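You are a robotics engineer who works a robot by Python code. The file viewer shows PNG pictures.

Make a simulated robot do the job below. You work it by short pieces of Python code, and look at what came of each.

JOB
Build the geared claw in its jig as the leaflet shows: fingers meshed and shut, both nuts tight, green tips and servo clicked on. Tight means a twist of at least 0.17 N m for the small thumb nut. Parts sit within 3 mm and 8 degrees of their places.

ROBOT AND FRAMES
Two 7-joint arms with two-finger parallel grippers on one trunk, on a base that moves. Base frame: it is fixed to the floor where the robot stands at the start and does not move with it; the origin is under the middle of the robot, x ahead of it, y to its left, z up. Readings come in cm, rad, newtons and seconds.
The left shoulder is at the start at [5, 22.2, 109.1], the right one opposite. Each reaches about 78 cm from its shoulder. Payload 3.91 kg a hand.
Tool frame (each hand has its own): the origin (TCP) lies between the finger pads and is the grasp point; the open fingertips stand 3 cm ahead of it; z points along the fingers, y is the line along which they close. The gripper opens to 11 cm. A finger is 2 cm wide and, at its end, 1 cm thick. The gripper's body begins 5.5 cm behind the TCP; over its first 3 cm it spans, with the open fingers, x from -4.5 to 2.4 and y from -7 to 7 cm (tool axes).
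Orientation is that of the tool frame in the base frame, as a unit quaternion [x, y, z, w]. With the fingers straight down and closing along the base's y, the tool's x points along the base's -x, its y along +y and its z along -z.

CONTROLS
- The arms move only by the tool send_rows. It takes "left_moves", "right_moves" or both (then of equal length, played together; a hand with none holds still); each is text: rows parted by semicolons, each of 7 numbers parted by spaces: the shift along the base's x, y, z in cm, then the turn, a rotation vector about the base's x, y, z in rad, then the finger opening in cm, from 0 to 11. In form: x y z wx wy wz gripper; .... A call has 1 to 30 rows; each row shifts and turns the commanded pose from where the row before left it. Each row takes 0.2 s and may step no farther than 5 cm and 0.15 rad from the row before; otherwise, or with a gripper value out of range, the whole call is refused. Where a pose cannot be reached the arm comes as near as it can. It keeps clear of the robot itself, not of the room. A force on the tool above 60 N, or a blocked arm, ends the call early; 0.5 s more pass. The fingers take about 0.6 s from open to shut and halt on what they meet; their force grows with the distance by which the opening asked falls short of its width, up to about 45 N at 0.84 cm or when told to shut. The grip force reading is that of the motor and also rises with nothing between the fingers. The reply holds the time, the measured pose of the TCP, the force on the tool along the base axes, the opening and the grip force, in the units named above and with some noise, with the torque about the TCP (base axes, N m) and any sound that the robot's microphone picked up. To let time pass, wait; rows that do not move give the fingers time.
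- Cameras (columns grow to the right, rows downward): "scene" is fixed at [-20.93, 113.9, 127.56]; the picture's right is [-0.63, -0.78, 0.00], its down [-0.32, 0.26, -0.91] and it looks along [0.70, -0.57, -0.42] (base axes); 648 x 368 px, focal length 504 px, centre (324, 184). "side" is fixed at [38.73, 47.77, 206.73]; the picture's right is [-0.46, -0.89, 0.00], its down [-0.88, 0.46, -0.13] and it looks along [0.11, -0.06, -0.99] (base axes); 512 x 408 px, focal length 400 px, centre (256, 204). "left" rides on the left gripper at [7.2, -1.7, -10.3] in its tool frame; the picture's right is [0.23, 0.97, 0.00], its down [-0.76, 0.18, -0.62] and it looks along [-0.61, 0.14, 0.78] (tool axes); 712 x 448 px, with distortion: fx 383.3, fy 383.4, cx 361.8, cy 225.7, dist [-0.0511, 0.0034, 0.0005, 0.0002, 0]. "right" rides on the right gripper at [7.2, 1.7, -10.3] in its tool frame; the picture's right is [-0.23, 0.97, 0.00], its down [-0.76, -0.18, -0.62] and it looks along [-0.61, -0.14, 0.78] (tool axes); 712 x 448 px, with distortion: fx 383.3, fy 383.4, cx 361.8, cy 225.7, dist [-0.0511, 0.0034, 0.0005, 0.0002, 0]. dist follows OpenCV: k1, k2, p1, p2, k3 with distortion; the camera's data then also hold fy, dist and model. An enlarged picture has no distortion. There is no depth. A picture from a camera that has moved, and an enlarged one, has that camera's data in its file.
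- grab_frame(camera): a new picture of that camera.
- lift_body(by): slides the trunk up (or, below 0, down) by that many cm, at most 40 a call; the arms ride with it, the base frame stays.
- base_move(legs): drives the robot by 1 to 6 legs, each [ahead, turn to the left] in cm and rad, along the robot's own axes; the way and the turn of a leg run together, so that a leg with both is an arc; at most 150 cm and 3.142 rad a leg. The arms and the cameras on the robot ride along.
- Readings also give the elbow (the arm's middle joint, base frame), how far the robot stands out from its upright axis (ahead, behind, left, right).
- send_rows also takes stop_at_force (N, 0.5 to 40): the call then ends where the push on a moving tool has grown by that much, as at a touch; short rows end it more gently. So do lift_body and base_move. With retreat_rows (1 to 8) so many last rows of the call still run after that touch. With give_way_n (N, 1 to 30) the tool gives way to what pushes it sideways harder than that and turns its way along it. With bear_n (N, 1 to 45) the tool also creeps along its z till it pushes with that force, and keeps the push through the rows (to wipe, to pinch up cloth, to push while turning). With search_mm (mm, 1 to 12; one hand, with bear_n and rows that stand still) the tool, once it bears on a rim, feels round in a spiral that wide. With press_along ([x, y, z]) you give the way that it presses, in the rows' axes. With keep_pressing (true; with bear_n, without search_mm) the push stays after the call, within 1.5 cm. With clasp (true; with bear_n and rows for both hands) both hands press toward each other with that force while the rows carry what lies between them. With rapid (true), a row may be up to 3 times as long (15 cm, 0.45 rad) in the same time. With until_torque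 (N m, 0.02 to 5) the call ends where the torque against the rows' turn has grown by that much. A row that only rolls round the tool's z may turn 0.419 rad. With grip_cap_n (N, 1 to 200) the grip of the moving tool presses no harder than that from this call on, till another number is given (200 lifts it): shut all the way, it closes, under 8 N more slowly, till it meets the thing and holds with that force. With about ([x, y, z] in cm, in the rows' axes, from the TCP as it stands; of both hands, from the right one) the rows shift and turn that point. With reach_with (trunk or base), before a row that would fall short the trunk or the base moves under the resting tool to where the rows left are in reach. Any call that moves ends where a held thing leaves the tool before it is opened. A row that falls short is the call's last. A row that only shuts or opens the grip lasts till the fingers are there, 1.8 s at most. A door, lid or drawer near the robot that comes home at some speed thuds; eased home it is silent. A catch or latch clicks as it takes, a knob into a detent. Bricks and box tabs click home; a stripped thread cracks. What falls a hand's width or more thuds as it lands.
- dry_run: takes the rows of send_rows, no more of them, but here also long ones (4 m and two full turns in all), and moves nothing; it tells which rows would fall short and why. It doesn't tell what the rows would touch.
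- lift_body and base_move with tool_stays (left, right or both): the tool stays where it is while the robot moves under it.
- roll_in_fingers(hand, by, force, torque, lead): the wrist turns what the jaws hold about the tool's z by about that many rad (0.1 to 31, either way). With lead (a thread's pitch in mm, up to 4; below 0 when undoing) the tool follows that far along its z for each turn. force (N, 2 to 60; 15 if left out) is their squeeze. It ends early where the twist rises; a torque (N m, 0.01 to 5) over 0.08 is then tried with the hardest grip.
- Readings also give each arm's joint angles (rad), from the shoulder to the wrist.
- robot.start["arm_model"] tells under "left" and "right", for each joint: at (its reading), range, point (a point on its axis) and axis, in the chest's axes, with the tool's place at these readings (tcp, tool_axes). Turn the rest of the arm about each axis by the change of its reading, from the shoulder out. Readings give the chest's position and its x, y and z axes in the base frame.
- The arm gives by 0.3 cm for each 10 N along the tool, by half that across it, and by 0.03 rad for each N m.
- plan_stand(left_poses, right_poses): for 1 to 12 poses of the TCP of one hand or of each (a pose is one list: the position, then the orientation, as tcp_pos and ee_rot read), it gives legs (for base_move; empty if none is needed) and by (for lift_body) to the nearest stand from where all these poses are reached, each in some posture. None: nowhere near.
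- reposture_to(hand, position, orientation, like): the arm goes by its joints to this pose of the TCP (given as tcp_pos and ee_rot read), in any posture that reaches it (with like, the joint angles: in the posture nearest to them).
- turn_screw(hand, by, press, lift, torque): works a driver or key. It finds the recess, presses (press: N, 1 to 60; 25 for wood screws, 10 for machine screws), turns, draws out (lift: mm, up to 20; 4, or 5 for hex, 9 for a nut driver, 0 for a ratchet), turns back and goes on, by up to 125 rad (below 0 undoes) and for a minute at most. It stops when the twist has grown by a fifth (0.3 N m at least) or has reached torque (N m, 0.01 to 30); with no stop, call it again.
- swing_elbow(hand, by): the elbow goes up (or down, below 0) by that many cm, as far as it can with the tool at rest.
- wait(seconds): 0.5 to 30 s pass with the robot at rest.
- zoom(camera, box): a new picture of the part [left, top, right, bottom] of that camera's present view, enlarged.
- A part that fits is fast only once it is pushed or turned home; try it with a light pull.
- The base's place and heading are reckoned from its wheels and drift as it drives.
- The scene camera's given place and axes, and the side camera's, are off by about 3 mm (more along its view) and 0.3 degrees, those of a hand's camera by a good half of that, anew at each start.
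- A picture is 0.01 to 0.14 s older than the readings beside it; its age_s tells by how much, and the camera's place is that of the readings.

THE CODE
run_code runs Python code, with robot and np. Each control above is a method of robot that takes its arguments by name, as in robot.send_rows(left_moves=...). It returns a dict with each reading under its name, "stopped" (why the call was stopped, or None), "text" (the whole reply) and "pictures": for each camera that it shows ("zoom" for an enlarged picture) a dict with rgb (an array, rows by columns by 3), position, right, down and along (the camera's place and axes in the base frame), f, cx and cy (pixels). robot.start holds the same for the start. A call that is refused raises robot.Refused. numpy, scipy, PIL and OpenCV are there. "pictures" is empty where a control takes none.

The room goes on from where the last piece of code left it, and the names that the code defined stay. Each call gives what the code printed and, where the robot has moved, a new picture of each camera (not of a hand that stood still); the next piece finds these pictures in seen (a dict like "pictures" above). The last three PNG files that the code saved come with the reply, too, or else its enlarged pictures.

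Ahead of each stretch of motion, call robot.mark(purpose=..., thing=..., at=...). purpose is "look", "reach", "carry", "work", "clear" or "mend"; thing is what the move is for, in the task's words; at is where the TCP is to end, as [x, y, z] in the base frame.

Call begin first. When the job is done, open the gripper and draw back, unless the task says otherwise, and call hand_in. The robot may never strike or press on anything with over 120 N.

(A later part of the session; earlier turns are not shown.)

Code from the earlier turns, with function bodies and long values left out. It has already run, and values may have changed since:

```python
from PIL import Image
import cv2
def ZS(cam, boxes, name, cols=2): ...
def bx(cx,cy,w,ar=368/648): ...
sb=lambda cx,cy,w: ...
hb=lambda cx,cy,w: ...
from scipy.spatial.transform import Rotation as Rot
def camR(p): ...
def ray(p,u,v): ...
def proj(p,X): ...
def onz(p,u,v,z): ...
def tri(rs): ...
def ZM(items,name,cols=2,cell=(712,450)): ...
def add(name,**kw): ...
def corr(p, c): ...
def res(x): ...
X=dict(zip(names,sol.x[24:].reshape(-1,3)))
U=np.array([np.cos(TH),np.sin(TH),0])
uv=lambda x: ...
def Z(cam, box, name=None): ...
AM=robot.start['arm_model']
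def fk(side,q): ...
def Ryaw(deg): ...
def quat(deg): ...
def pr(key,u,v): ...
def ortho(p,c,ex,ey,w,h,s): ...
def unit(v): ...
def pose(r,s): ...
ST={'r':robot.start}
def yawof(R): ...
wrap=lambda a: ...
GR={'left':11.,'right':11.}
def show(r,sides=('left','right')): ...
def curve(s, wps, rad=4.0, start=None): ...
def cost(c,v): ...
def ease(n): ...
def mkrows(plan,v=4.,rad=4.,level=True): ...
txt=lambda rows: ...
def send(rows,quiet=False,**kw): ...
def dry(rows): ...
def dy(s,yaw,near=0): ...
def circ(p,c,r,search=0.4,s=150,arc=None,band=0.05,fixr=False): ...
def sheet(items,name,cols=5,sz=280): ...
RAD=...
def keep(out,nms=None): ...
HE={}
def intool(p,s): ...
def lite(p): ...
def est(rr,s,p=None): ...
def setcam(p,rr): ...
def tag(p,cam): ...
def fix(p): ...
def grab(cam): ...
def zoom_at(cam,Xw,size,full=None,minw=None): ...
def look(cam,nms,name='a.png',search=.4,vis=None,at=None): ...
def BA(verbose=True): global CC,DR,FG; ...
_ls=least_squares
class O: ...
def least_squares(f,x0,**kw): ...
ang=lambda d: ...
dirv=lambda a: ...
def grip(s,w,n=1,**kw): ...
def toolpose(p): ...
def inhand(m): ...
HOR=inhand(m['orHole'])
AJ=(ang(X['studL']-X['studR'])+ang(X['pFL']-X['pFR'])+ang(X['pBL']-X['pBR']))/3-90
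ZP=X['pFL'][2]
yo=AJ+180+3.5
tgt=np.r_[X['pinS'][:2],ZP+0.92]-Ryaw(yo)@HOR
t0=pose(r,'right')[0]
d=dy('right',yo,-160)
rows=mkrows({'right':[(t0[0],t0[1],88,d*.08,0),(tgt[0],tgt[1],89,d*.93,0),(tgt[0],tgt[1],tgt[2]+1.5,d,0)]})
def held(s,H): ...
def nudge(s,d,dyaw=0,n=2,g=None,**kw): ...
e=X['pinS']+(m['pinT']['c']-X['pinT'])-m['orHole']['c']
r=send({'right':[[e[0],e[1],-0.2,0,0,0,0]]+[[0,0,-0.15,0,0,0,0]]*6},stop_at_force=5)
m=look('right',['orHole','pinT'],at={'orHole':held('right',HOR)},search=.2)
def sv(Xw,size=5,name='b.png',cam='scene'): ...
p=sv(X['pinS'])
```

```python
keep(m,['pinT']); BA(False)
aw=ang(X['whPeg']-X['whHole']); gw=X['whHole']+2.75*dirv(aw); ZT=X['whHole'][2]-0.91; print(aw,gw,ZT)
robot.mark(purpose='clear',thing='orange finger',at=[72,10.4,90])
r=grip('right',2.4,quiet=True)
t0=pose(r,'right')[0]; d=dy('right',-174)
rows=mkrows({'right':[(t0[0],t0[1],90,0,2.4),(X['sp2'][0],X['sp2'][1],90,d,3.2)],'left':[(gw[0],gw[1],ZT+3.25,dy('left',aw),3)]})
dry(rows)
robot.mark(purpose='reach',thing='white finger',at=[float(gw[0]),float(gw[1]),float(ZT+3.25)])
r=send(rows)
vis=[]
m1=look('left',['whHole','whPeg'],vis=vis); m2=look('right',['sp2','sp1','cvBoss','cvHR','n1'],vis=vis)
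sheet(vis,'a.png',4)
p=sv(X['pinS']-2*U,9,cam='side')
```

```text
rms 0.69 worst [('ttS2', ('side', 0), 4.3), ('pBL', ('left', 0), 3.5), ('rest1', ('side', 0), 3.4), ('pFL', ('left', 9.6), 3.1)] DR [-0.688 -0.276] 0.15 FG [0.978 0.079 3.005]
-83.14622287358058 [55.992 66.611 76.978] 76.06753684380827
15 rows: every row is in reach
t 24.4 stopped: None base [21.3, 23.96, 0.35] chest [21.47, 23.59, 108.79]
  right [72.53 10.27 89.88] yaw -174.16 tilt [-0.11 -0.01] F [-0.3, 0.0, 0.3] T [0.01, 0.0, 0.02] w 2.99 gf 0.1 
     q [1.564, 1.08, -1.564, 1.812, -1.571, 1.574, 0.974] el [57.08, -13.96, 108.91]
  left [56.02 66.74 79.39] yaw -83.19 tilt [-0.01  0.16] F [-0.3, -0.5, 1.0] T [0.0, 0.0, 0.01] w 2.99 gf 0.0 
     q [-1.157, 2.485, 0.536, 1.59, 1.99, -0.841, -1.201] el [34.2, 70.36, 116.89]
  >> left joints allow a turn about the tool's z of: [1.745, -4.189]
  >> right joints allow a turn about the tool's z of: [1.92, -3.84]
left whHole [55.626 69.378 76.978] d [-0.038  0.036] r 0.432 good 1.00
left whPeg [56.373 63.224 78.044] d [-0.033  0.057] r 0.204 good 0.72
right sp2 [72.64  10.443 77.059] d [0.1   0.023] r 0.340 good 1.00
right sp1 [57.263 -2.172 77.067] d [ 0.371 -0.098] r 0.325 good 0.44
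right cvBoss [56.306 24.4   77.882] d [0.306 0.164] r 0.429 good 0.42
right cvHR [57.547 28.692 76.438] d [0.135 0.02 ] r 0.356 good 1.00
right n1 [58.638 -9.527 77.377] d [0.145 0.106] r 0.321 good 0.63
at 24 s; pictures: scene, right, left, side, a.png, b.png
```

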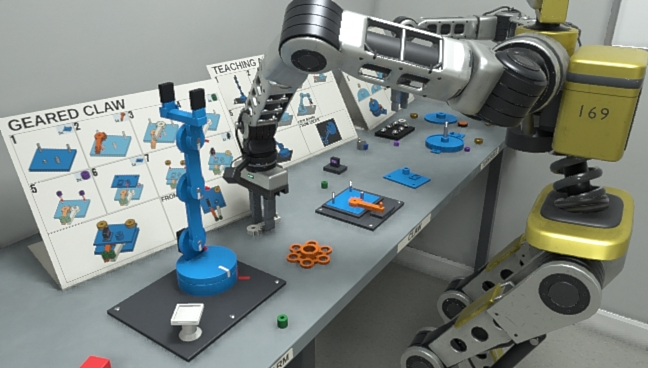

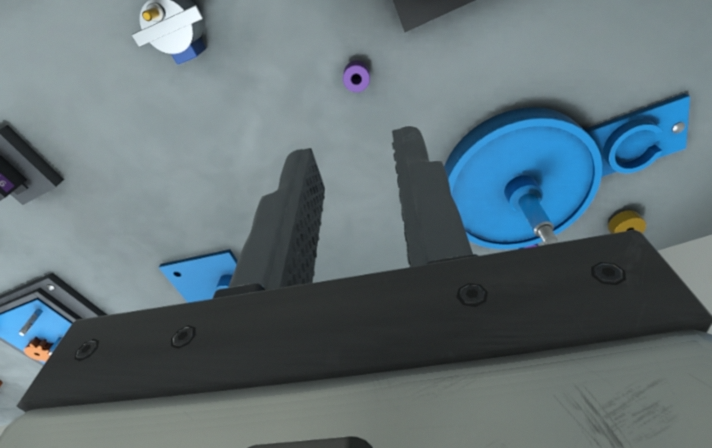

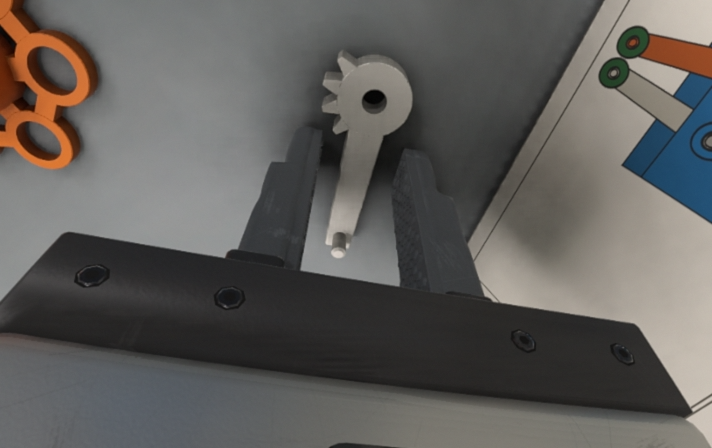

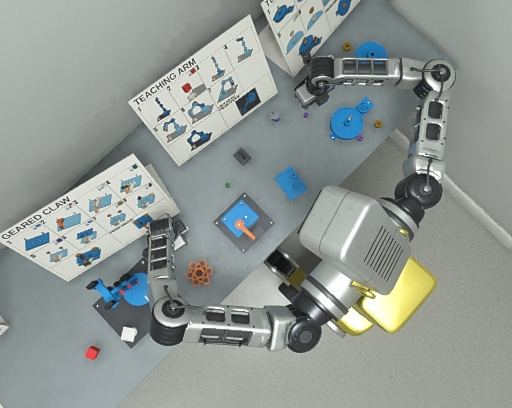

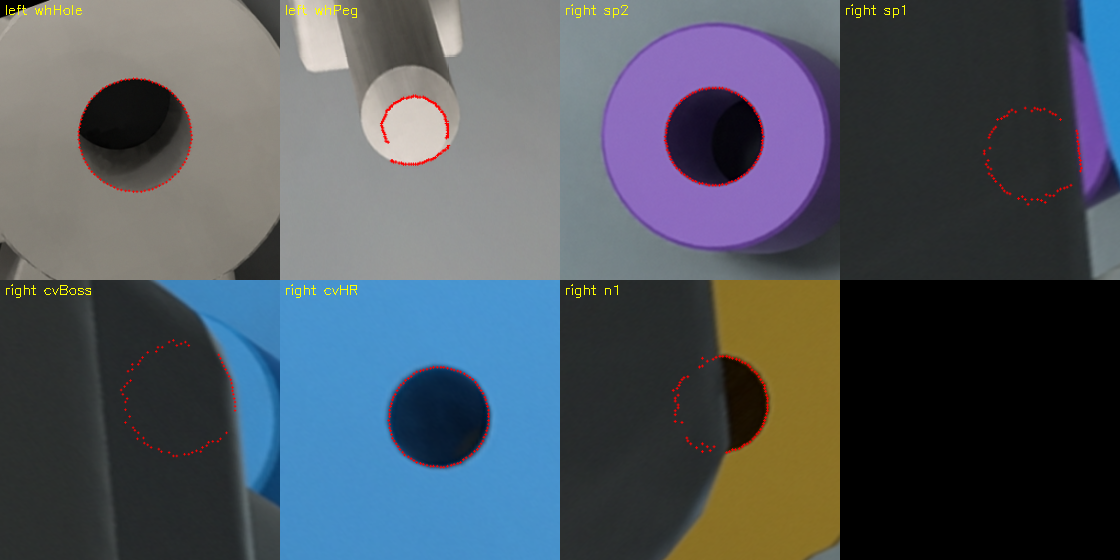

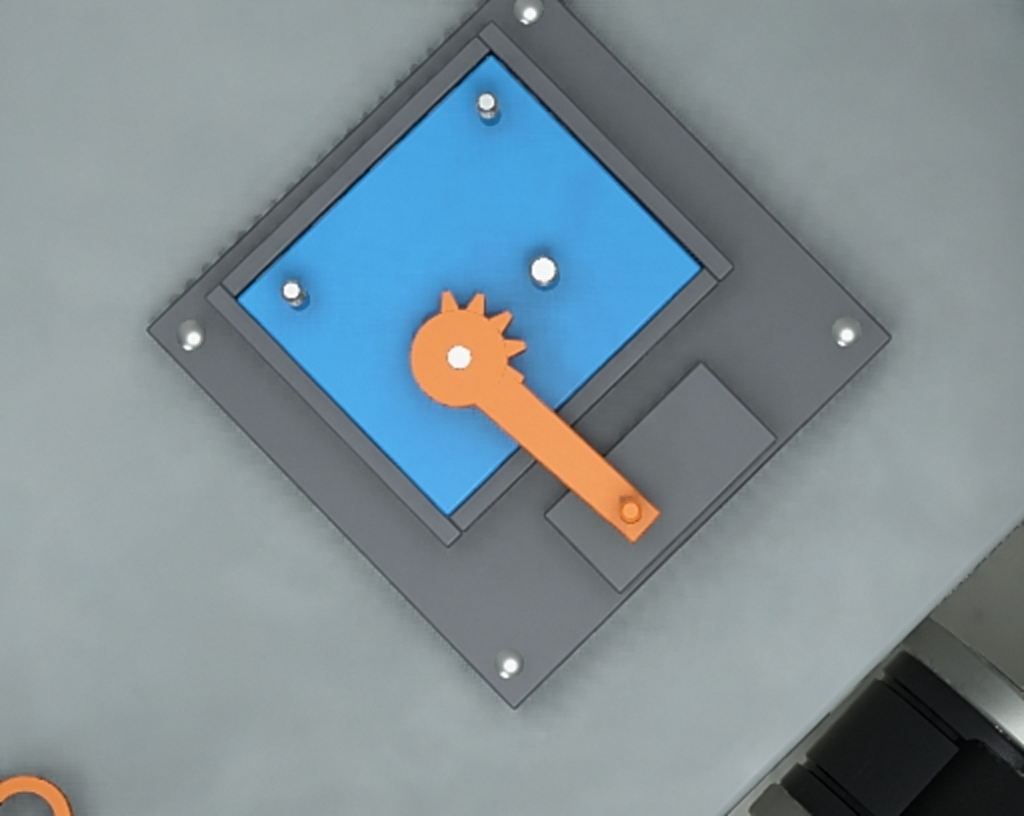

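```python
keep(m1,['whHole']);keep(m2,['sp2','cvHR']); BA(False)
ZP=X['pFL'][2]; AJ=17.2
X['oH']=np.r_[X['pinS'][:2],ZP+.92]; X['oP']=X['oH']+6.2*dirv(AJ+183.7)+[0,0,1.07]; RAD.update(oH=.315,oP=.2,wP=.2,whHole=.432)
vis=[]
mo=look('side',['oH','oP'],vis=vis,search=.2); mo2=look('scene',['oH','oP'],vis=vis,search=.2)
print('orange inward',wrap(ang(mo['oP']['c']-mo['oH']['c'])-AJ-180))
r=grip('left',0)
m=look('left',['whHole'],vis=vis); sheet(vis,'a.png')
HWH=inhand(m['whHole']); print(HWH)
yw=AJ+180-3.6
tgt=np.r_[X['pinT'][:2],ZP+0.91]-Ryaw(yw)@HWH; print(ZP,tgt)
t0=pose(r,'left')[0]; d=dy('left',yw,-80)
rows=mkrows({'left':[(t0[0],t0[1],88,d*.1,0),(tgt[0],tgt[1],88.5,d*.9,0),(tgt[0],tgt[1],tgt[2]+2.5,d,0)]})
dry(rows)
```

```text
rms 0.68 worst [('ttS2', ('side', 0), 4.3), ('pBL', ('left', 0), 3.5), ('rest1', ('side', 0), 3.5), ('pFL', ('left', 9.6), 3.1)] DR [-0.679 -0.29 ] 0.15 FG [0.978 0.077 3.005]
side oH [49.624 47.413 78.433] d [-0.076  0.041] r 0.307 good 0.76
side oP [43.819 45.222 79.503] d [-0.089  0.063] r 0.206 good 0.94
scene oH [49.808 47.253 78.433] d [ 0.107 -0.118] r 0.294 good 0.74
scene oP [44.081 44.981 79.503] d [ 0.172 -0.179] r 0.212 good 0.51
orange inward 3.471803229871284
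t 24.9 stopped: None base [21.3, 23.96, 0.35] chest [21.48, 23.59, 108.79]
  left [56.03 66.74 79.39] yaw -83.19 tilt [-0.01  0.16] F [1.1, 0.6, 0.2] T [-0.02, 0.01, -0.01] w 1.13 gf 44.9 
     q [-1.157, 2.485, 0.538, 1.59, 1.99, -0.841, -1.201] el [34.2, 70.36, 116.89]
  >> left joints allow a turn about the tool's z of: [1.745, -4.189]
left whHole [55.728 69.336 76.962] d [ 0.075 -0.02 ] r 0.434 good 1.00
[ 2.667 -0.002  2.418]
77.51325621248562 [48.053 43.688 80.842]
14 rows: left hand would fall short: row 12, 13, 14 (row 12: joint 1, 2 at its end (1 is at the shoulder); short by 1.3 cm and 0.07 rad; another posture of the arm reaches the last pose; with reach_with the robot looks for a place from which the rows are in reach)
at 25 s; pictures: scene, left, side, a.png
```

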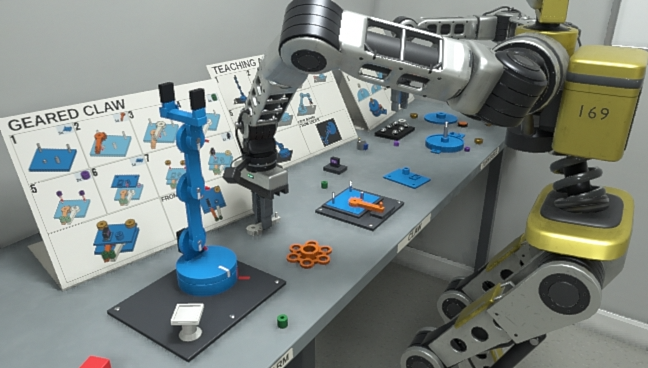

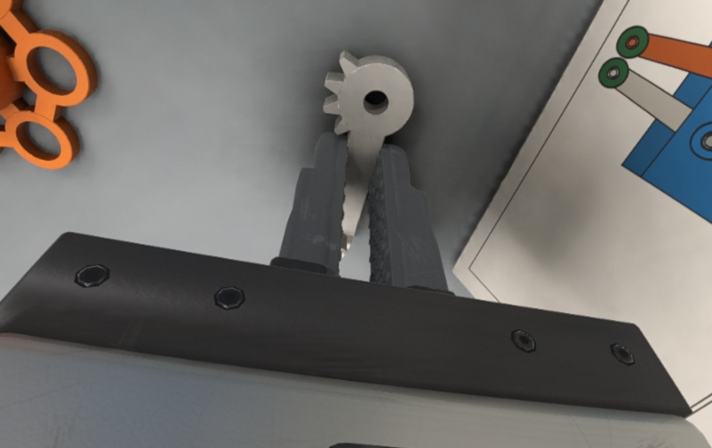

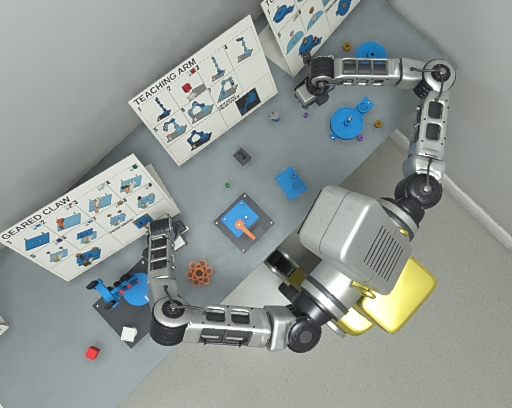

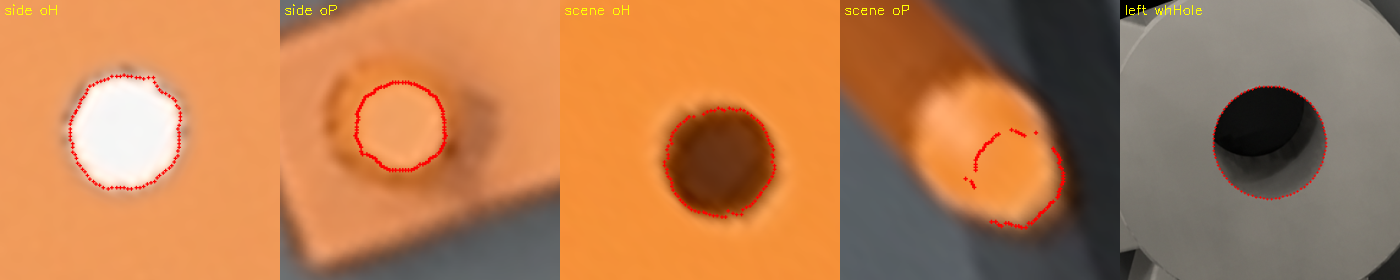

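```python
def chest(): rr=ST['r']; return np.array(rr['chest position']),np.array(rr['chest axes']).T
def fkw(s,q):
    c,A=chest(); t,R,pts=fk(s,q); return A@t+c,A@R,pts@A.T+c
def ik(s,t,R,q0,ez=None):
    lo,hi=np.array(AM[s]['range']).T
    def f(q):
        a,b,pts=fkw(s,q); return np.r_[a-t,30*Rot.from_matrix(b@R.T).as_rotvec(),0.02*(q-q0),0 if ez is None else .1*(pts[3][2]-ez)]
    so=_ls(f,np.clip(q0,lo+1e-3,hi-1e-3),bounds=(lo,hi)); return so.x,np.linalg.norm(so.fun[:6])
TA=np.array([[43.7,83.7,z] for z in (104,107,110)]+[[47,84.6,z] for z in range(80,106,3)]+[[50,85.5,z] for z in (104,110)])
def segd(a,b,Q):
    k=np.clip((Q-a)@(b-a)/((b-a)@(b-a)),0,1); return np.linalg.norm(a+k[:,None]*(b-a)-Q,axis=1).min()
qn=np.array(r['left_joint angles'])
for st,ys in [((55,62,90),-100),((54,58,91),-115)]:
  qa,ea=ik('left',np.array(st),Ryaw(ys),qn); print('start',st,qa,ea)
  for ez in (106,102,98):
    qb,eb=ik('left',np.r_[tgt[:2],90],Ryaw(yw),np.array([1.2,1.1,-1.3,2.1,1.5,-1.5,-1.8]),ez); print(' end',ez,qb,round(eb,3))
    for k in np.linspace(0,1,9):
        t,R,pts=fkw('left',qa+k*(qb-qa)); print('    ',t.round(1),'tilt %.0f'%np.degrees(np.arccos(-R[2,2])),'el',pts[3].round(1),'clear %.1f'%min(segd(pts[1],pts[3],TA),segd(pts[3],pts[5],TA),segd(pts[5],t,TA)))
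vis=[]
for c in('side','scene'): look(c,['pinT','studL','studR','g1'],vis=vis,search=.2)
sheet(vis,'a.png',4)
```

```text
start (55, 62, 90) [-0.886  2.447  0.619  1.796  2.03  -1.053 -1.364] 7.3260074013496475e-06
 end 106 [ 1.448  0.646 -1.437  2.226  1.529 -1.678 -1.679] 0.0
code29:19: RuntimeWarning: invalid value encountered in arccos
  t,R,pts=fkw('left',qa+k*(qb-qa)); print('    ',t.round(1),'tilt %.0f'%np.degrees(np.arccos(-R[2,2])),'el',pts[3].round(1),'clear %.1f'%min(segd(pts[1],pts[3],TA),segd(pts[3],pts[5],TA),segd(pts[5],t,TA)))
     [55. 62. 90.] tilt nan el [ 30.7  69.8 122.5] clear 18.7
     [48.9 71.2 93. ] tilt 3 el [ 22.   72.1 123.2] clear 13.6
     [42.9 74.8 92.5] tilt 2 el [ 14.8  73.5 120.1] clear 9.0
     [40.  73.4 89.5] tilt 9 el [ 10.7  74.4 114.4] clear 9.2
     [40.7 68.4 86.5] tilt 17 el [ 10.6  74.9 107.8] clear 10.8
     [43.6 61.4 85.4] tilt 23 el [ 14.6  75.1 102.5] clear 14.9
     [46.5 53.8 86.4] tilt 23 el [ 21.4  74.6 100. ] clear 18.6
     [47.9 47.5 88.3] tilt 15 el [ 29.4  73.  101.2] clear 17.9
     [48.1 43.7 90. ] tilt nan el [ 36.5  70.  106. ] clear 15.6
 end 102 [ 1.276  0.614 -1.26   2.226  1.46  -1.824 -1.69 ] 0.0
     [55. 62. 90.] tilt nan el [ 30.7  69.8 122.5] clear 18.7
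     [48.8 70.9 92.7] tilt 3 el [ 22.3  72.2 122.9] clear 13.8
     [42.7 74.5 92.1] tilt 0 el [ 15.2  73.7 119.8] clear 9.2
     [39.4 73.4 89.2] tilt 7 el [ 11.   74.5 114.1] clear 9.2
     [39.6 68.8 86.1] tilt 15 el [ 10.7  74.9 107.4] clear 10.8
     [42.2 62.2 84.7] tilt 21 el [ 14.2  74.8 101.6] clear 14.9
     [45.2 54.9 85.5] tilt 21 el [20.8 74.  98.3] clear 18.9
     [47.3 48.4 87.6] tilt 14 el [28.8 72.3 98.4] clear 19.2
     [48.1 43.7 90. ] tilt nan el [ 36.4  69.2 102. ] clear 16.4
 end 98 [ 1.111  0.557 -1.089  2.226  1.382 -1.975 -1.714] 0.0
     [55. 62. 90.] tilt nan el [ 30.7  69.8 122.5] clear 18.7
     [48.7 70.8 92.4] tilt 3 el [ 22.4  72.4 122.5] clear 13.9
     [42.4 74.3 91.7] tilt 2 el [ 15.4  74.  119.2] clear 9.4
     [38.7 73.3 88.7] tilt 7 el [ 11.2  74.7 113.4] clear 9.2
     [38.5 69.  85.6] tilt 14 el [ 10.7  74.9 106.5] clear 10.9
     [40.9 62.8 83.9] tilt 19 el [ 14.   74.4 100.3] clear 15.0
     [44.1 55.8 84.5] tilt 19 el [20.3 73.2 96.3] clear 19.5
     [46.7 49.2 86.9] tilt 13 el [28.3 71.1 95.5] clear 20.9
     [48.1 43.7 90. ] tilt nan el [36.3 67.7 98. ] clear 18.6
start (54, 58, 91) [-0.865  2.471  0.679  1.902  2.009 -1.063 -1.484] 9.052790561553794e-06
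 end 106 [ 1.448  0.646 -1.437  2.226  1.529 -1.678 -1.679] 0.0
     [54. 58. 91.] tilt nan el [ 30.9  69.2 123.3] clear 20.9
     [49.  67.9 94. ] tilt 4 el [ 22.2  71.7 123.9] clear 16.9
     [43.5 72.3 93.7] tilt 3 el [ 14.9  73.3 120.8] clear 11.5
     [40.5 71.8 90.9] tilt 8 el [ 10.7  74.3 115. ] clear 10.8
     [41.  67.6 87.9] tilt 16 el [ 10.6  74.9 108.3] clear 12.1
     [43.7 60.9 86.5] tilt 22 el [ 14.5  75.1 102.8] clear 15.6
     [46.4 53.6 87.1] tilt 22 el [ 21.3  74.6 100.2] clear 18.8
     [47.8 47.4 88.6] tilt 15 el [ 29.3  73.  101.3] clear 18.0
     [48.1 43.7 90. ] tilt nan el [ 36.5  70.  106. ] clear 15.6
 end 102 [ 1.276  0.614 -1.26   2.226  1.46  -1.824 -1.69 ] 0.0
     [54. 58. 91.] tilt nan el [ 30.9  69.2 123.3] clear 20.9
     [48.9 67.7 93.7] tilt 4 el [ 22.4  71.8 123.6] clear 16.9
     [43.3 72.1 93.4] tilt 2 el [ 15.3  73.5 120.4] clear 11.8
     [39.9 71.9 90.6] tilt 6 el [ 11.   74.4 114.6] clear 10.9
     [39.9 68.  87.4] tilt 14 el [ 10.6  74.9 107.8] clear 12.2
     [42.3 61.8 85.8] tilt 19 el [ 14.2  74.9 101.9] clear 15.5
     [45.2 54.8 86.2] tilt 20 el [20.7 74.1 98.5] clear 19.1
     [47.2 48.4 87.9] tilt 14 el [28.7 72.3 98.5] clear 19.2
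     [48.1 43.7 90. ] tilt nan el [ 36.4  69.2 102. ] clear 16.4
 end 98 [ 1.111  0.557 -1.089  2.226  1.382 -1.975 -1.714] 0.0
     [54. 58. 91.] tilt nan el [ 30.9  69.2 123.3] clear 20.9
     [48.8 67.5 93.5] tilt 4 el [ 22.6  72.  123.2] clear 16.9
     [43. 72. 93.] tilt 2 el [ 15.5  73.7 119.8] clear 12.0
     [39.3 71.9 90.2] tilt 5 el [ 11.2  74.6 113.9] clear 11.0
     [38.9 68.3 86.9] tilt 12 el [ 10.7  74.9 107. ] clear 12.3
     [41.  62.5 85. ] tilt 18 el [ 13.9  74.5 100.6] clear 15.6
     [44.1 55.7 85.2] tilt 18 el [20.3 73.3 96.5] clear 19.6
     [46.6 49.2 87.2] tilt 13 el [28.3 71.1 95.6] clear 20.8
     [48.1 43.7 90. ] tilt nan el [36.3 67.7 98. ] clear 18.6
side pinT [50.588 44.357 79.381] d [-0.057  0.04 ] r 0.317 good 0.92
side studL [53.07  50.572 80.279] d [-0.068  0.059] r 0.217 good 0.84
side studR [55.195 43.685 80.281] d [-0.074  0.035] r 0.213 good 0.94
side g1 [63.172 44.916 77.473] d [-0.011  0.007] r 0.309 good 0.93
scene pinT [50.615 44.335 79.381] d [-0.03   0.018] r 0.299 good 0.68
scene studL [53.061 50.571 80.279] d [-0.077  0.059] r 0.207 good 0.58
scene studR [55.185 43.688 80.281] d [-0.084  0.038] r 0.207 good 0.56
scene g1 [63.131 44.945 77.473] d [-0.052  0.035] r 0.305 good 0.59
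at 25 s; pictures: a.png
```

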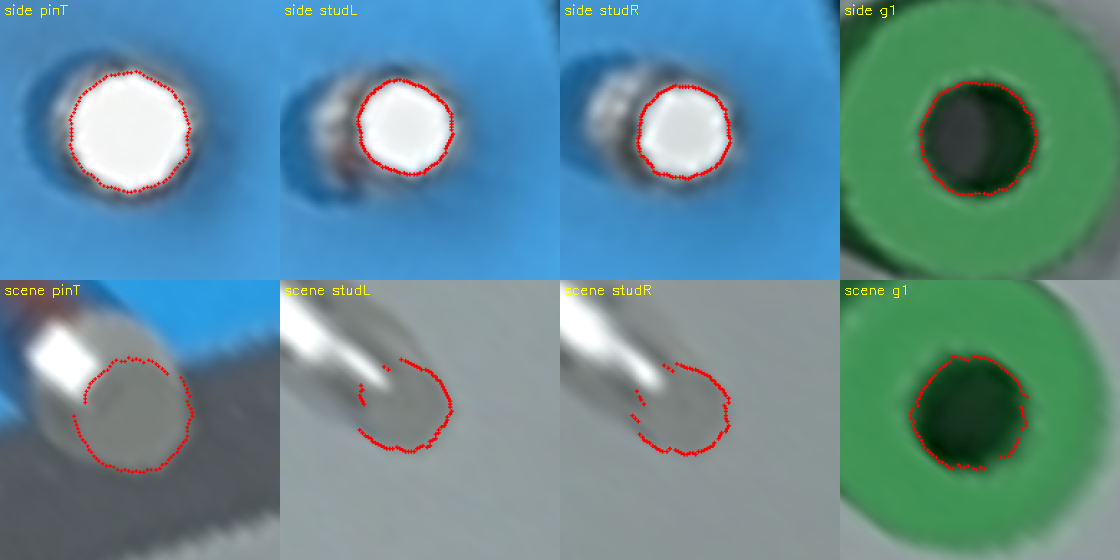

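```python
ZT=75.96; ZP=77.56
def trace(qa,qb,n=7):
    for k in np.linspace(0,1,n):
        t,R,pts=fkw('left',qa+k*(qb-qa)); cam=t+R@HE['left'][0]
        print('    ',t.round(1),'tilt %.0f'%np.degrees(np.arccos(min(1,-R[2,2]))),'yaw %.0f'%yawof(R),'el',pts[3].round(1),'clear %.1f cam %.1f'%(min(segd(pts[1],pts[3],TA),segd(pts[3],pts[5],TA),segd(pts[5],t,TA)),np.linalg.norm(TA-cam,axis=1).min()))
qb,eb=ik('left',np.r_[tgt[:2],90],Ryaw(yw),np.array([1.2,1.1,-1.3,2.1,1.5,-1.5,-1.8]),107)
for st,ys in [((44,58,93),-115),((41,58,93),-120),((46,55,93),-120)]:
    qa,ea=ik('left',np.array(st),Ryaw(ys),qn); print('start',st,qa,ea); trace(qa,qb,9)
```

```text
start (44, 58, 93) [-0.569  2.208  0.53   2.279  1.909 -1.139 -1.379] 2.621927856312625e-05
     [44. 58. 93.] tilt 0 yaw -115 el [ 21.5  72.  123.5] clear 22.9 cam 18.5
     [41.9 62.8 93.5] tilt 3 yaw -106 el [ 15.2  73.3 120.8] clear 20.4 cam 13.4
     [40.4 64.4 92.4] tilt 8 yaw -102 el [ 11.1  74.1 116. ] clear 18.1 cam 11.9
     [40.5 63.1 90.6] tilt 15 yaw -103 el [ 10.2  74.8 110.3] clear 17.4 cam 13.1
     [42.1 59.6 89.1] tilt 21 yaw -109 el [ 12.4  75.1 105. ] clear 18.2 cam 15.6
     [44.4 54.8 88.6] tilt 24 yaw -121 el [ 17.2  75.1 101.4] clear 19.7 cam 19.3
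     [46.3 49.7 88.9] tilt 22 yaw -136 el [ 23.7  74.4 100.5] clear 19.8 cam 25.4
     [47.4 45.7 89.5] tilt 14 yaw -152 el [ 30.6  72.8 102.4] clear 17.1 cam 32.2
     [48.1 43.7 90. ] tilt 0 yaw -166 el [ 36.5  70.1 107. ] clear 15.4 cam 38.3
start (41, 58, 93) [-0.483  2.092  0.481  2.381  1.856 -1.203 -1.437] 3.779598581461222e-05
     [41. 58. 93.] tilt 0 yaw -120 el [ 18.4  73.  121.8] clear 23.7 cam 18.6
     [39.9 61.3 93. ] tilt 4 yaw -112 el [ 13.3  73.9 118.4] clear 21.7 cam 15.0
     [39.4 62.  91.9] tilt 10 yaw -109 el [ 10.5  74.5 113.6] clear 20.0 cam 14.0
     [40.2 60.5 90.4] tilt 16 yaw -110 el [ 10.6  74.9 108.2] clear 19.4 cam 15.0
     [42.1 57.3 89.3] tilt 21 yaw -116 el [ 13.4  75.1 103.6] clear 19.9 cam 17.6
     [44.3 53.  89. ] tilt 23 yaw -127 el [ 18.4  74.9 100.8] clear 20.5 cam 21.3
     [46.1 48.7 89.3] tilt 21 yaw -140 el [ 24.6  74.2 100.4] clear 19.9 cam 26.8
     [47.2 45.3 89.7] tilt 13 yaw -154 el [ 31.   72.6 102.5] clear 16.9 cam 32.9
     [48.1 43.7 90. ] tilt 0 yaw -166 el [ 36.5  70.1 107. ] clear 15.4 cam 38.3
start (46, 55, 93) [-0.664  2.333  0.637  2.249  1.947 -1.09  -1.379] 1.8678097350450875e-05
     [46. 55. 93.] tilt 0 yaw -120 el [ 25.3  70.6 124.7] clear 23.9 cam 22.0
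     [43.8 61.9 94.4] tilt 3 yaw -109 el [ 17.7  72.4 123.1] clear 21.4 cam 14.6
     [41.4 65.  93.8] tilt 7 yaw -102 el [ 12.2  73.6 118.6] clear 18.2 cam 11.3
     [40.7 64.6 91.7] tilt 13 yaw -101 el [ 10.   74.5 112.6] clear 16.8 cam 11.6
     [41.9 61.3 89.7] tilt 19 yaw -107 el [ 11.4  75.  106.6] clear 17.3 cam 14.2
     [44.2 56.3 88.8] tilt 23 yaw -118 el [ 16.   75.2 102.2] clear 19.1 cam 17.9
     [46.3 50.7 88.9] tilt 22 yaw -133 el [ 22.8  74.6 100.6] clear 19.8 cam 24.2
     [47.4 46.1 89.5] tilt 14 yaw -150 el [ 30.1  73.  102.3] clear 17.4 cam 31.6
     [48.1 43.7 90. ] tilt 0 yaw -166 el [ 36.5  70.1 107. ] clear 15.4 cam 38.3
at 25 s; pictures: none, as the robot has not moved
```

```python
sh=np.array([-0.062,0.04,0]); JX={k:X[k]+sh for k in('pinS','pinT','studL','studR')}
yw=AJ+180-3.5
tgt=np.r_[JX['pinT'][:2],ZP+1.0]-Ryaw(yw)@HWH
t0=pose(r,'left')[0]
rows=mkrows({'left':[(t0[0],t0[1]-.5,86,-4,0),(42,57,93,dy('left',-120),0)]}); dry(rows)
robot.mark(purpose='carry',thing='white finger',at=[float(x) for x in tgt])
r=send(rows)
qb,eb=ik('left',np.r_[tgt[:2],88],Ryaw(yw),qb,106); print(qb); trace(np.array(r['left_joint angles']),qb)
r=show(robot.reposture_to(hand='left',position=[float(tgt[0]),float(tgt[1]),88.],orientation=quat(yw),like=[float(x) for x in qb]),('left',))
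```

```text
9 rows: every row is in reach
t 27.2 stopped: None base [21.31, 23.96, 0.35] chest [21.47, 23.59, 108.87]
  left [42.1  56.98 92.96] yaw -119.84 tilt [0.1  0.06] F [0.0, 0.2, -0.9] T [0.0, -0.01, -0.01] w 1.13 gf 44.8 
     q [-0.51, 2.192, 0.483, 2.368, 1.888, -1.121, -1.41] el [20.3, 71.96, 123.93]
  >> left joints allow a turn about the tool's z of: [1.571, -4.538]
[ 1.451  0.654 -1.519  2.225  1.482 -1.612 -1.681]
     [41.9 56.9 92.8] tilt 0 yaw -120 el [ 20.4  72.  123.8] clear 24.1 cam 19.7
     [40.2 62.1 92.8] tilt 5 yaw -109 el [ 13.   73.6 119.2] clear 21.1 cam 14.2
     [39.7 62.2 90.6] tilt 13 yaw -106 el [ 10.1  74.6 112. ] clear 19.1 cam 14.0
     [41.7 58.3 88.4] tilt 20 yaw -113 el [ 12.5  75.1 104.9] clear 19.5 cam 16.9
     [44.6 52.3 87.5] tilt 23 yaw -128 el [ 19.3  74.9 100.7] clear 20.6 cam 22.1
     [46.7 46.6 87.7] tilt 16 yaw -147 el [ 28.1  73.4 101. ] clear 18.7 cam 30.4
     [48.  43.7 88. ] tilt 0 yaw -166 el [ 36.3  70.1 106. ] clear 15.5 cam 38.2
Traceback (most recent call last):
  File "code31", line 10, in <module>
    r=show(robot.reposture_to(hand='left',position=[float(tgt[0]),float(tgt[1]),88.],orientation=quat(yw),like=[float(x) for x in qb]),('left',))
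           ~~~~~~~~~~~~~~~~~~^^^^^^^^^^^^^^^^^^^^^^^^^^^^^^^^^^^^^^^^^^^^^^^^^^^^^^^^^^^^^^^^^^^^^^^^^^^^^^^^^^^^^^^^^^^^^^^^^^^^^^^^^
Refused: it found no way there; nothing moved
at 27 s; pictures: scene, left, side
```

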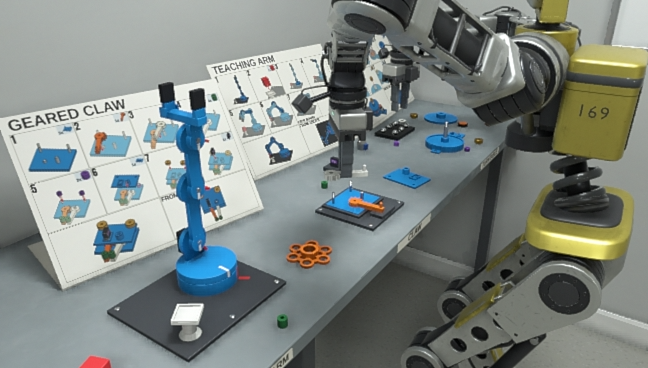

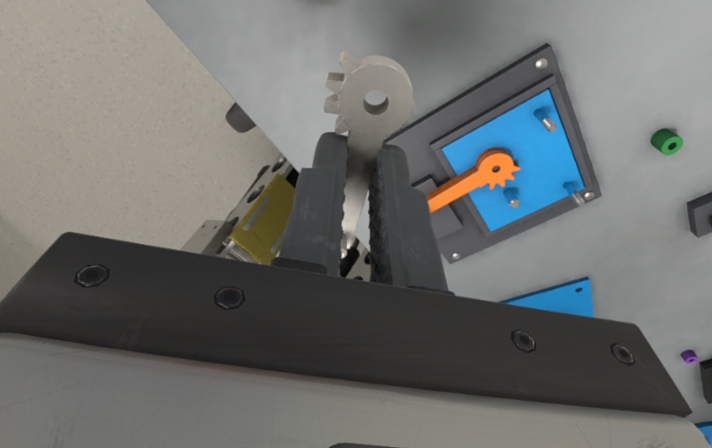

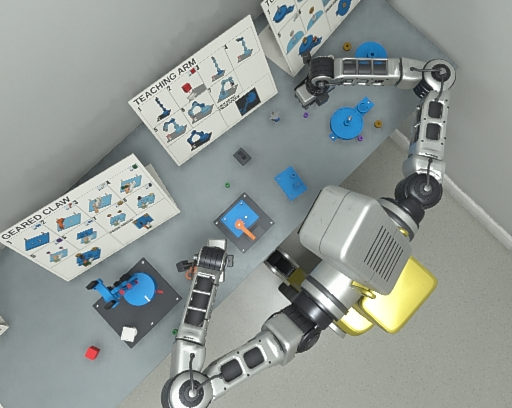

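```python
X['oH']=np.r_[JX['pinS'][:2],78.56]
mJ=look('left',['pinT','studL','studR','oH','g1','cvHR'],at=JX,search=.25)
qa=np.array(r['left_joint angles'])
VIA=[]
for st,ys,k in [((38,58,91),-128,.45),((40,56,91),-132,.6),((42,53,90),-140,.7),((36,59,92),-125,.4)]:
    qv,ev=ik('left',np.array(st),Ryaw(ys),qa+k*(qb-qa)); print('via',st,qv,ev); trace(qa,qv,5); trace(qv,qb,5); VIA.append((st,ys,qv))
```

```text
left pinT [50.615 44.415 79.381] d [0.032 0.058] r 0.301 good 0.88
left studL [53.084 50.61  80.279] d [0.007 0.058] r 0.201 good 0.82
left studR [55.208 43.757 80.281] d [0.001 0.067] r 0.202 good 0.63
left oH [49.632 47.479 78.56 ] d [-0.007  0.068] r 0.311 good 1.00
left g1 [63.148 44.992 77.473] d [-0.035  0.083] r 0.320 good 1.00
left cvHR [57.429 28.754 76.421] d [0.003 0.08 ] r 0.353 good 0.96
via (38, 58, 91) [ 0.668  1.269 -0.543  2.485  1.541 -1.847 -1.497] 3.2122866389215364e-05
     [41.9 56.9 92.8] tilt 0 yaw -120 el [ 20.4  72.  123.8] clear 24.1 cam 19.7
     [38.6 61.6 93.5] tilt 2 yaw -113 el [ 13.5  73.4 119.9] clear 22.9 cam 15.6
     [36.4 62.5 92.5] tilt 0 yaw -112 el [ 10.2  74.4 113.7] clear 22.4 cam 15.3
     [36.4 60.8 91.2] tilt 2 yaw -117 el [ 11.2  75.  107.1] clear 23.0 cam 16.6
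     [38. 58. 91.] tilt 0 yaw -128 el [ 16.1  75.2 102.2] clear 23.7 cam 19.3
     [38. 58. 91.] tilt 0 yaw -128 el [ 16.1  75.2 102.2] clear 23.7 cam 19.3
     [41.4 54.  90.1] tilt 6 yaw -137 el [ 21.   74.8 100.6] clear 22.1 cam 23.0
     [44.3 49.8 89.5] tilt 8 yaw -146 el [ 26.3  73.8 100.7] clear 19.8 cam 28.1
     [46.4 46.1 88.9] tilt 6 yaw -157 el [ 31.6  72.3 102.6] clear 16.7 cam 33.4
     [48.  43.7 88. ] tilt 0 yaw -166 el [ 36.3  70.1 106. ] clear 15.5 cam 38.2
via (40, 56, 91) [ 0.901  1.167 -0.786  2.454  1.53  -1.858 -1.468] 1.771974126826958e-05
     [41.9 56.9 92.8] tilt 0 yaw -120 el [ 20.4  72.  123.8] clear 24.1 cam 19.7
     [38.4 62.1 93.4] tilt 1 yaw -111 el [ 12.7  73.5 119.4] clear 22.4 cam 15.1
     [36.7 62.3 91.9] tilt 3 yaw -109 el [  9.9  74.5 112.1] clear 21.8 cam 15.1
     [37.6 59.6 90.6] tilt 5 yaw -117 el [ 12.7  75.2 105.3] clear 22.7 cam 17.1
     [40. 56. 91.] tilt 0 yaw -132 el [ 20.   75.2 101.9] clear 22.6 cam 21.4
     [40. 56. 91.] tilt 0 yaw -132 el [ 20.   75.2 101.9] clear 22.6 cam 21.4
     [42.7 52.5 90.3] tilt 4 yaw -140 el [ 24.2  74.6 101.5] clear 20.7 cam 25.1
     [44.9 49.1 89.6] tilt 5 yaw -149 el [ 28.5  73.5 102. ] clear 18.4 cam 29.7
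     [46.6 46.  88.9] tilt 4 yaw -158 el [ 32.6  72.  103.6] clear 16.1 cam 34.1
     [48.  43.7 88. ] tilt 0 yaw -166 el [ 36.3  70.1 106. ] clear 15.5 cam 38.2
via (42, 53, 90) [ 1.051  1.038 -0.998  2.424  1.486 -1.837 -1.489] 1.2205172680247855e-05
     [41.9 56.9 92.8] tilt 0 yaw -120 el [ 20.4  72.  123.8] clear 24.1 cam 19.7
     [38.4 62.4 92.9] tilt 1 yaw -109 el [ 12.1  73.7 118.5] clear 21.9 cam 14.7
     [37.2 61.7 90.7] tilt 6 yaw -110 el [ 10.1  74.8 110.2] clear 21.3 cam 15.4
     [39.2 57.4 89.3] tilt 8 yaw -121 el [ 15.   75.3 103.3] clear 22.5 cam 18.8
     [42. 53. 90.] tilt 0 yaw -140 el [ 24.3  74.6 101.6] clear 20.8 cam 25.2
     [42. 53. 90.] tilt 0 yaw -140 el [ 24.3  74.6 101.6] clear 20.8 cam 25.2
     [43.9 50.3 89.6] tilt 2 yaw -147 el [ 27.5  73.8 101.9] clear 19.0 cam 28.4
     [45.5 47.8 89.1] tilt 3 yaw -153 el [ 30.6  72.8 102.8] clear 17.0 cam 31.8
     [46.8 45.6 88.6] tilt 2 yaw -160 el [ 33.6  71.6 104.2] clear 15.8 cam 35.1
     [48.  43.7 88. ] tilt 0 yaw -166 el [ 36.3  70.1 106. ] clear 15.5 cam 38.2
via (36, 59, 92) [-0.334  1.738  0.385  2.513  1.705 -1.471 -1.533] 0.21493932718308084
     [41.9 56.9 92.8] tilt 0 yaw -120 el [ 20.4  72.  123.8] clear 24.1 cam 19.7
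     [40.3 57.9 92.8] tilt 0 yaw -121 el [ 17.9  73.1 121.7] clear 23.9 cam 18.8
     [38.7 58.6 92.7] tilt 0 yaw -122 el [ 15.7  74.  119.3] clear 24.0 cam 18.3
     [37.4 59.  92.4] tilt 0 yaw -123 el [ 13.8  74.6 116.6] clear 24.2 cam 18.2
     [36.1 59.1 92. ] tilt 0 yaw -125 el [ 12.2  74.9 113.6] clear 24.7 cam 18.4
     [36.1 59.1 92. ] tilt 0 yaw -125 el [ 12.2  74.9 113.6] clear 24.7 cam 18.4
     [37.9 58.4 89.8] tilt 12 yaw -121 el [ 10.8  74.8 105.9] clear 22.7 cam 17.8
     [42.  53.1 88.3] tilt 20 yaw -130 el [16.7 74.5 99.7] clear 22.1 cam 21.8
     [45.7 46.6 88.2] tilt 18 yaw -148 el [26.8 73.3 99.4] clear 19.9 cam 30.0
     [48.  43.7 88. ] tilt 0 yaw -166 el [ 36.3  70.1 106. ] clear 15.5 cam 38.2
at 27 s; pictures: a.png
```

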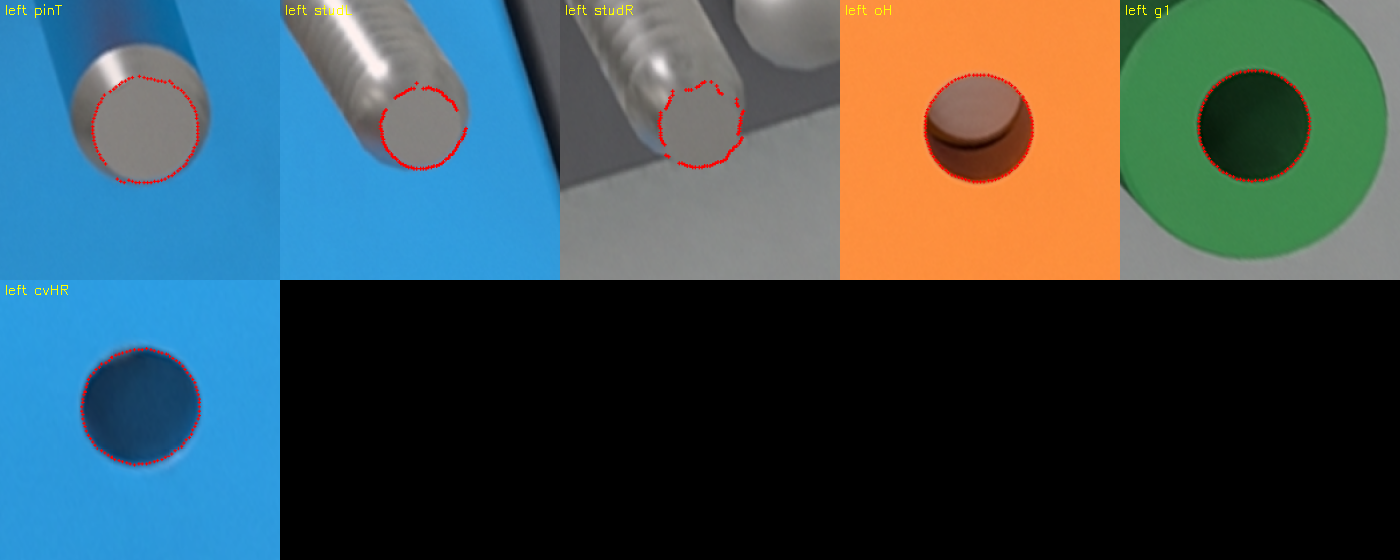

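```python
for i in (2,1,0):
    st,ys,qv=VIA[i]
    try:
        r=show(robot.reposture_to(hand='left',position=[float(x) for x in st],orientation=quat(ys),like=[float(x) for x in qv]),('left',)); break
    except robot.Refused as e: print(st,e)
```

```text
(42, 53, 90) it found no way there; nothing moved
(40, 56, 91) it found no way there; nothing moved
t 29.9 stopped: None base [21.3, 23.96, 0.35] chest [21.45, 23.65, 109.07]
  left [37.97 58.13 90.94] yaw -128.05 tilt [-0.05  0.1 ] F [0.0, 0.4, -0.3] T [-0.02, -0.04, 0.02] w 1.13 gf 44.8 
     q [0.654, 1.26, -0.536, 2.487, 1.529, -1.854, -1.494] el [16.09, 75.01, 101.77]
at 30 s; pictures: scene, left, side
```

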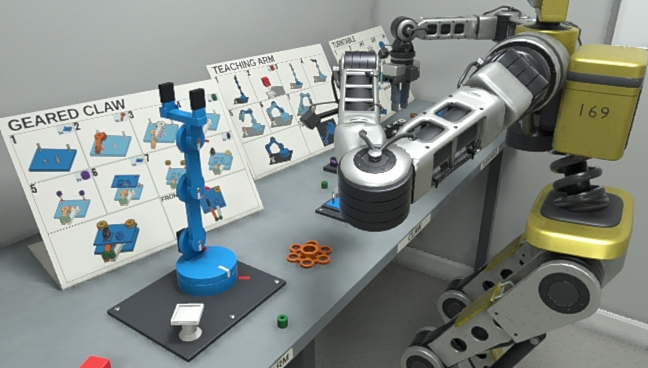

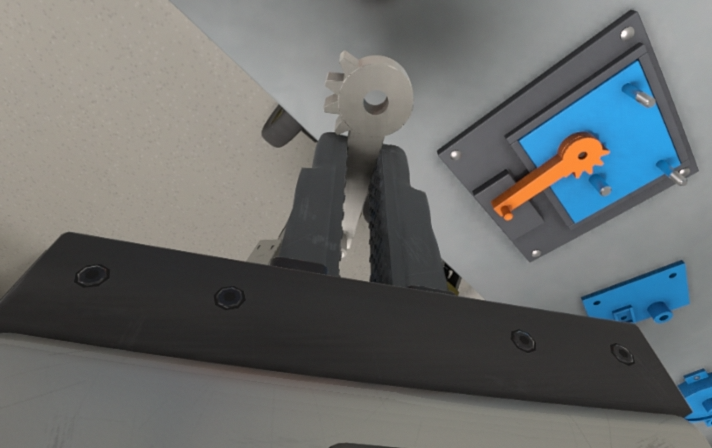

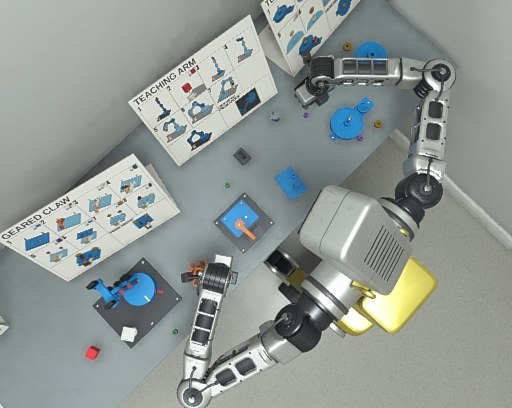

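```python
X['oP']=X['oH']+6.2*dirv(AJ+183.5)+[0,0,1.09]
vis=[]
mJ2=look('left',['pinT','studL','studR','oH','oP','cvHR','cvHL','cvBoss'],at=JX,search=.25,vis=vis)
print('orange inward',wrap(ang(mJ2['oP']['c']-mJ2['oH']['c'])-AJ-180), 'jig',ang(mJ2['studL']['c']-mJ2['studR']['c'])-90)
d=dy('left',yw)
rows=mkrows({'left':[(tgt[0],tgt[1],88,d,0),(tgt[0],tgt[1],tgt[2]+2.5,d,0)]},v=3,rad=3); dry(rows)
r=send(rows)
m=look('left',['whHole','oH','oP'],at={'whHole':held('left',HWH)},search=.25,vis=vis); sheet(vis,'a.png',6,230)
print(inhand(m['whHole']))
p=sv(X['pinT']+[0,0,1],5)
```

```text
left pinT [50.493 44.466 79.381] d [-0.09   0.109] r 0.302 good 0.78
left studL [52.981 50.663 80.279] d [-0.095  0.111] r 0.202 good 0.76
left studR [55.087 43.796 80.281] d [-0.12   0.106] r 0.200 good 0.89
left oH [49.521 47.534 78.56 ] d [-0.118  0.123] r 0.312 good 1.00
left oP [43.73  45.323 79.65 ] d [-0.109  0.104] r 0.208 good 0.77
left cvHR [57.281 28.763 76.421] d [-0.145  0.089] r 0.354 good 0.99
left cvHL [50.148 27.785 76.424] d [-0.138  0.094] r 0.353 good 0.94
left cvBoss [55.849 24.388 77.866] d [-0.167  0.154] r 0.447 good 1.00
orange inward 3.6930187923084077 jig 17.049335208312343
10 rows: every row is in reach
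t 32.4 stopped: None base [21.3, 23.96, 0.35] chest [21.46, 23.49, 109.02]
  left [48.   43.58 83.61] yaw -166.45 tilt [ 0.13 -0.1 ] F [0.2, -0.5, 0.0] T [0.0, 0.0, 0.0] w 1.13 gf 45.2 
     q [1.204, 0.642, -1.429, 2.199, 1.285, -1.672, -1.728] el [34.77, 69.39, 100.25]
  >> left joints allow a turn about the tool's z of: [1.222, -4.887]
left whHole [50.629 44.154 81.255] d [-0.001  0.002] r 0.434 good 0.99
left oH [49.587 47.395 78.56 ] d [-0.052 -0.017] r 0.316 good 0.93
left oP [43.757 45.192 79.65 ] d [-0.081 -0.027] r 0.211 good 0.72
[ 2.667 -0.004  2.418]
at 32 s; pictures: scene, left, side, a.png, b.png
```

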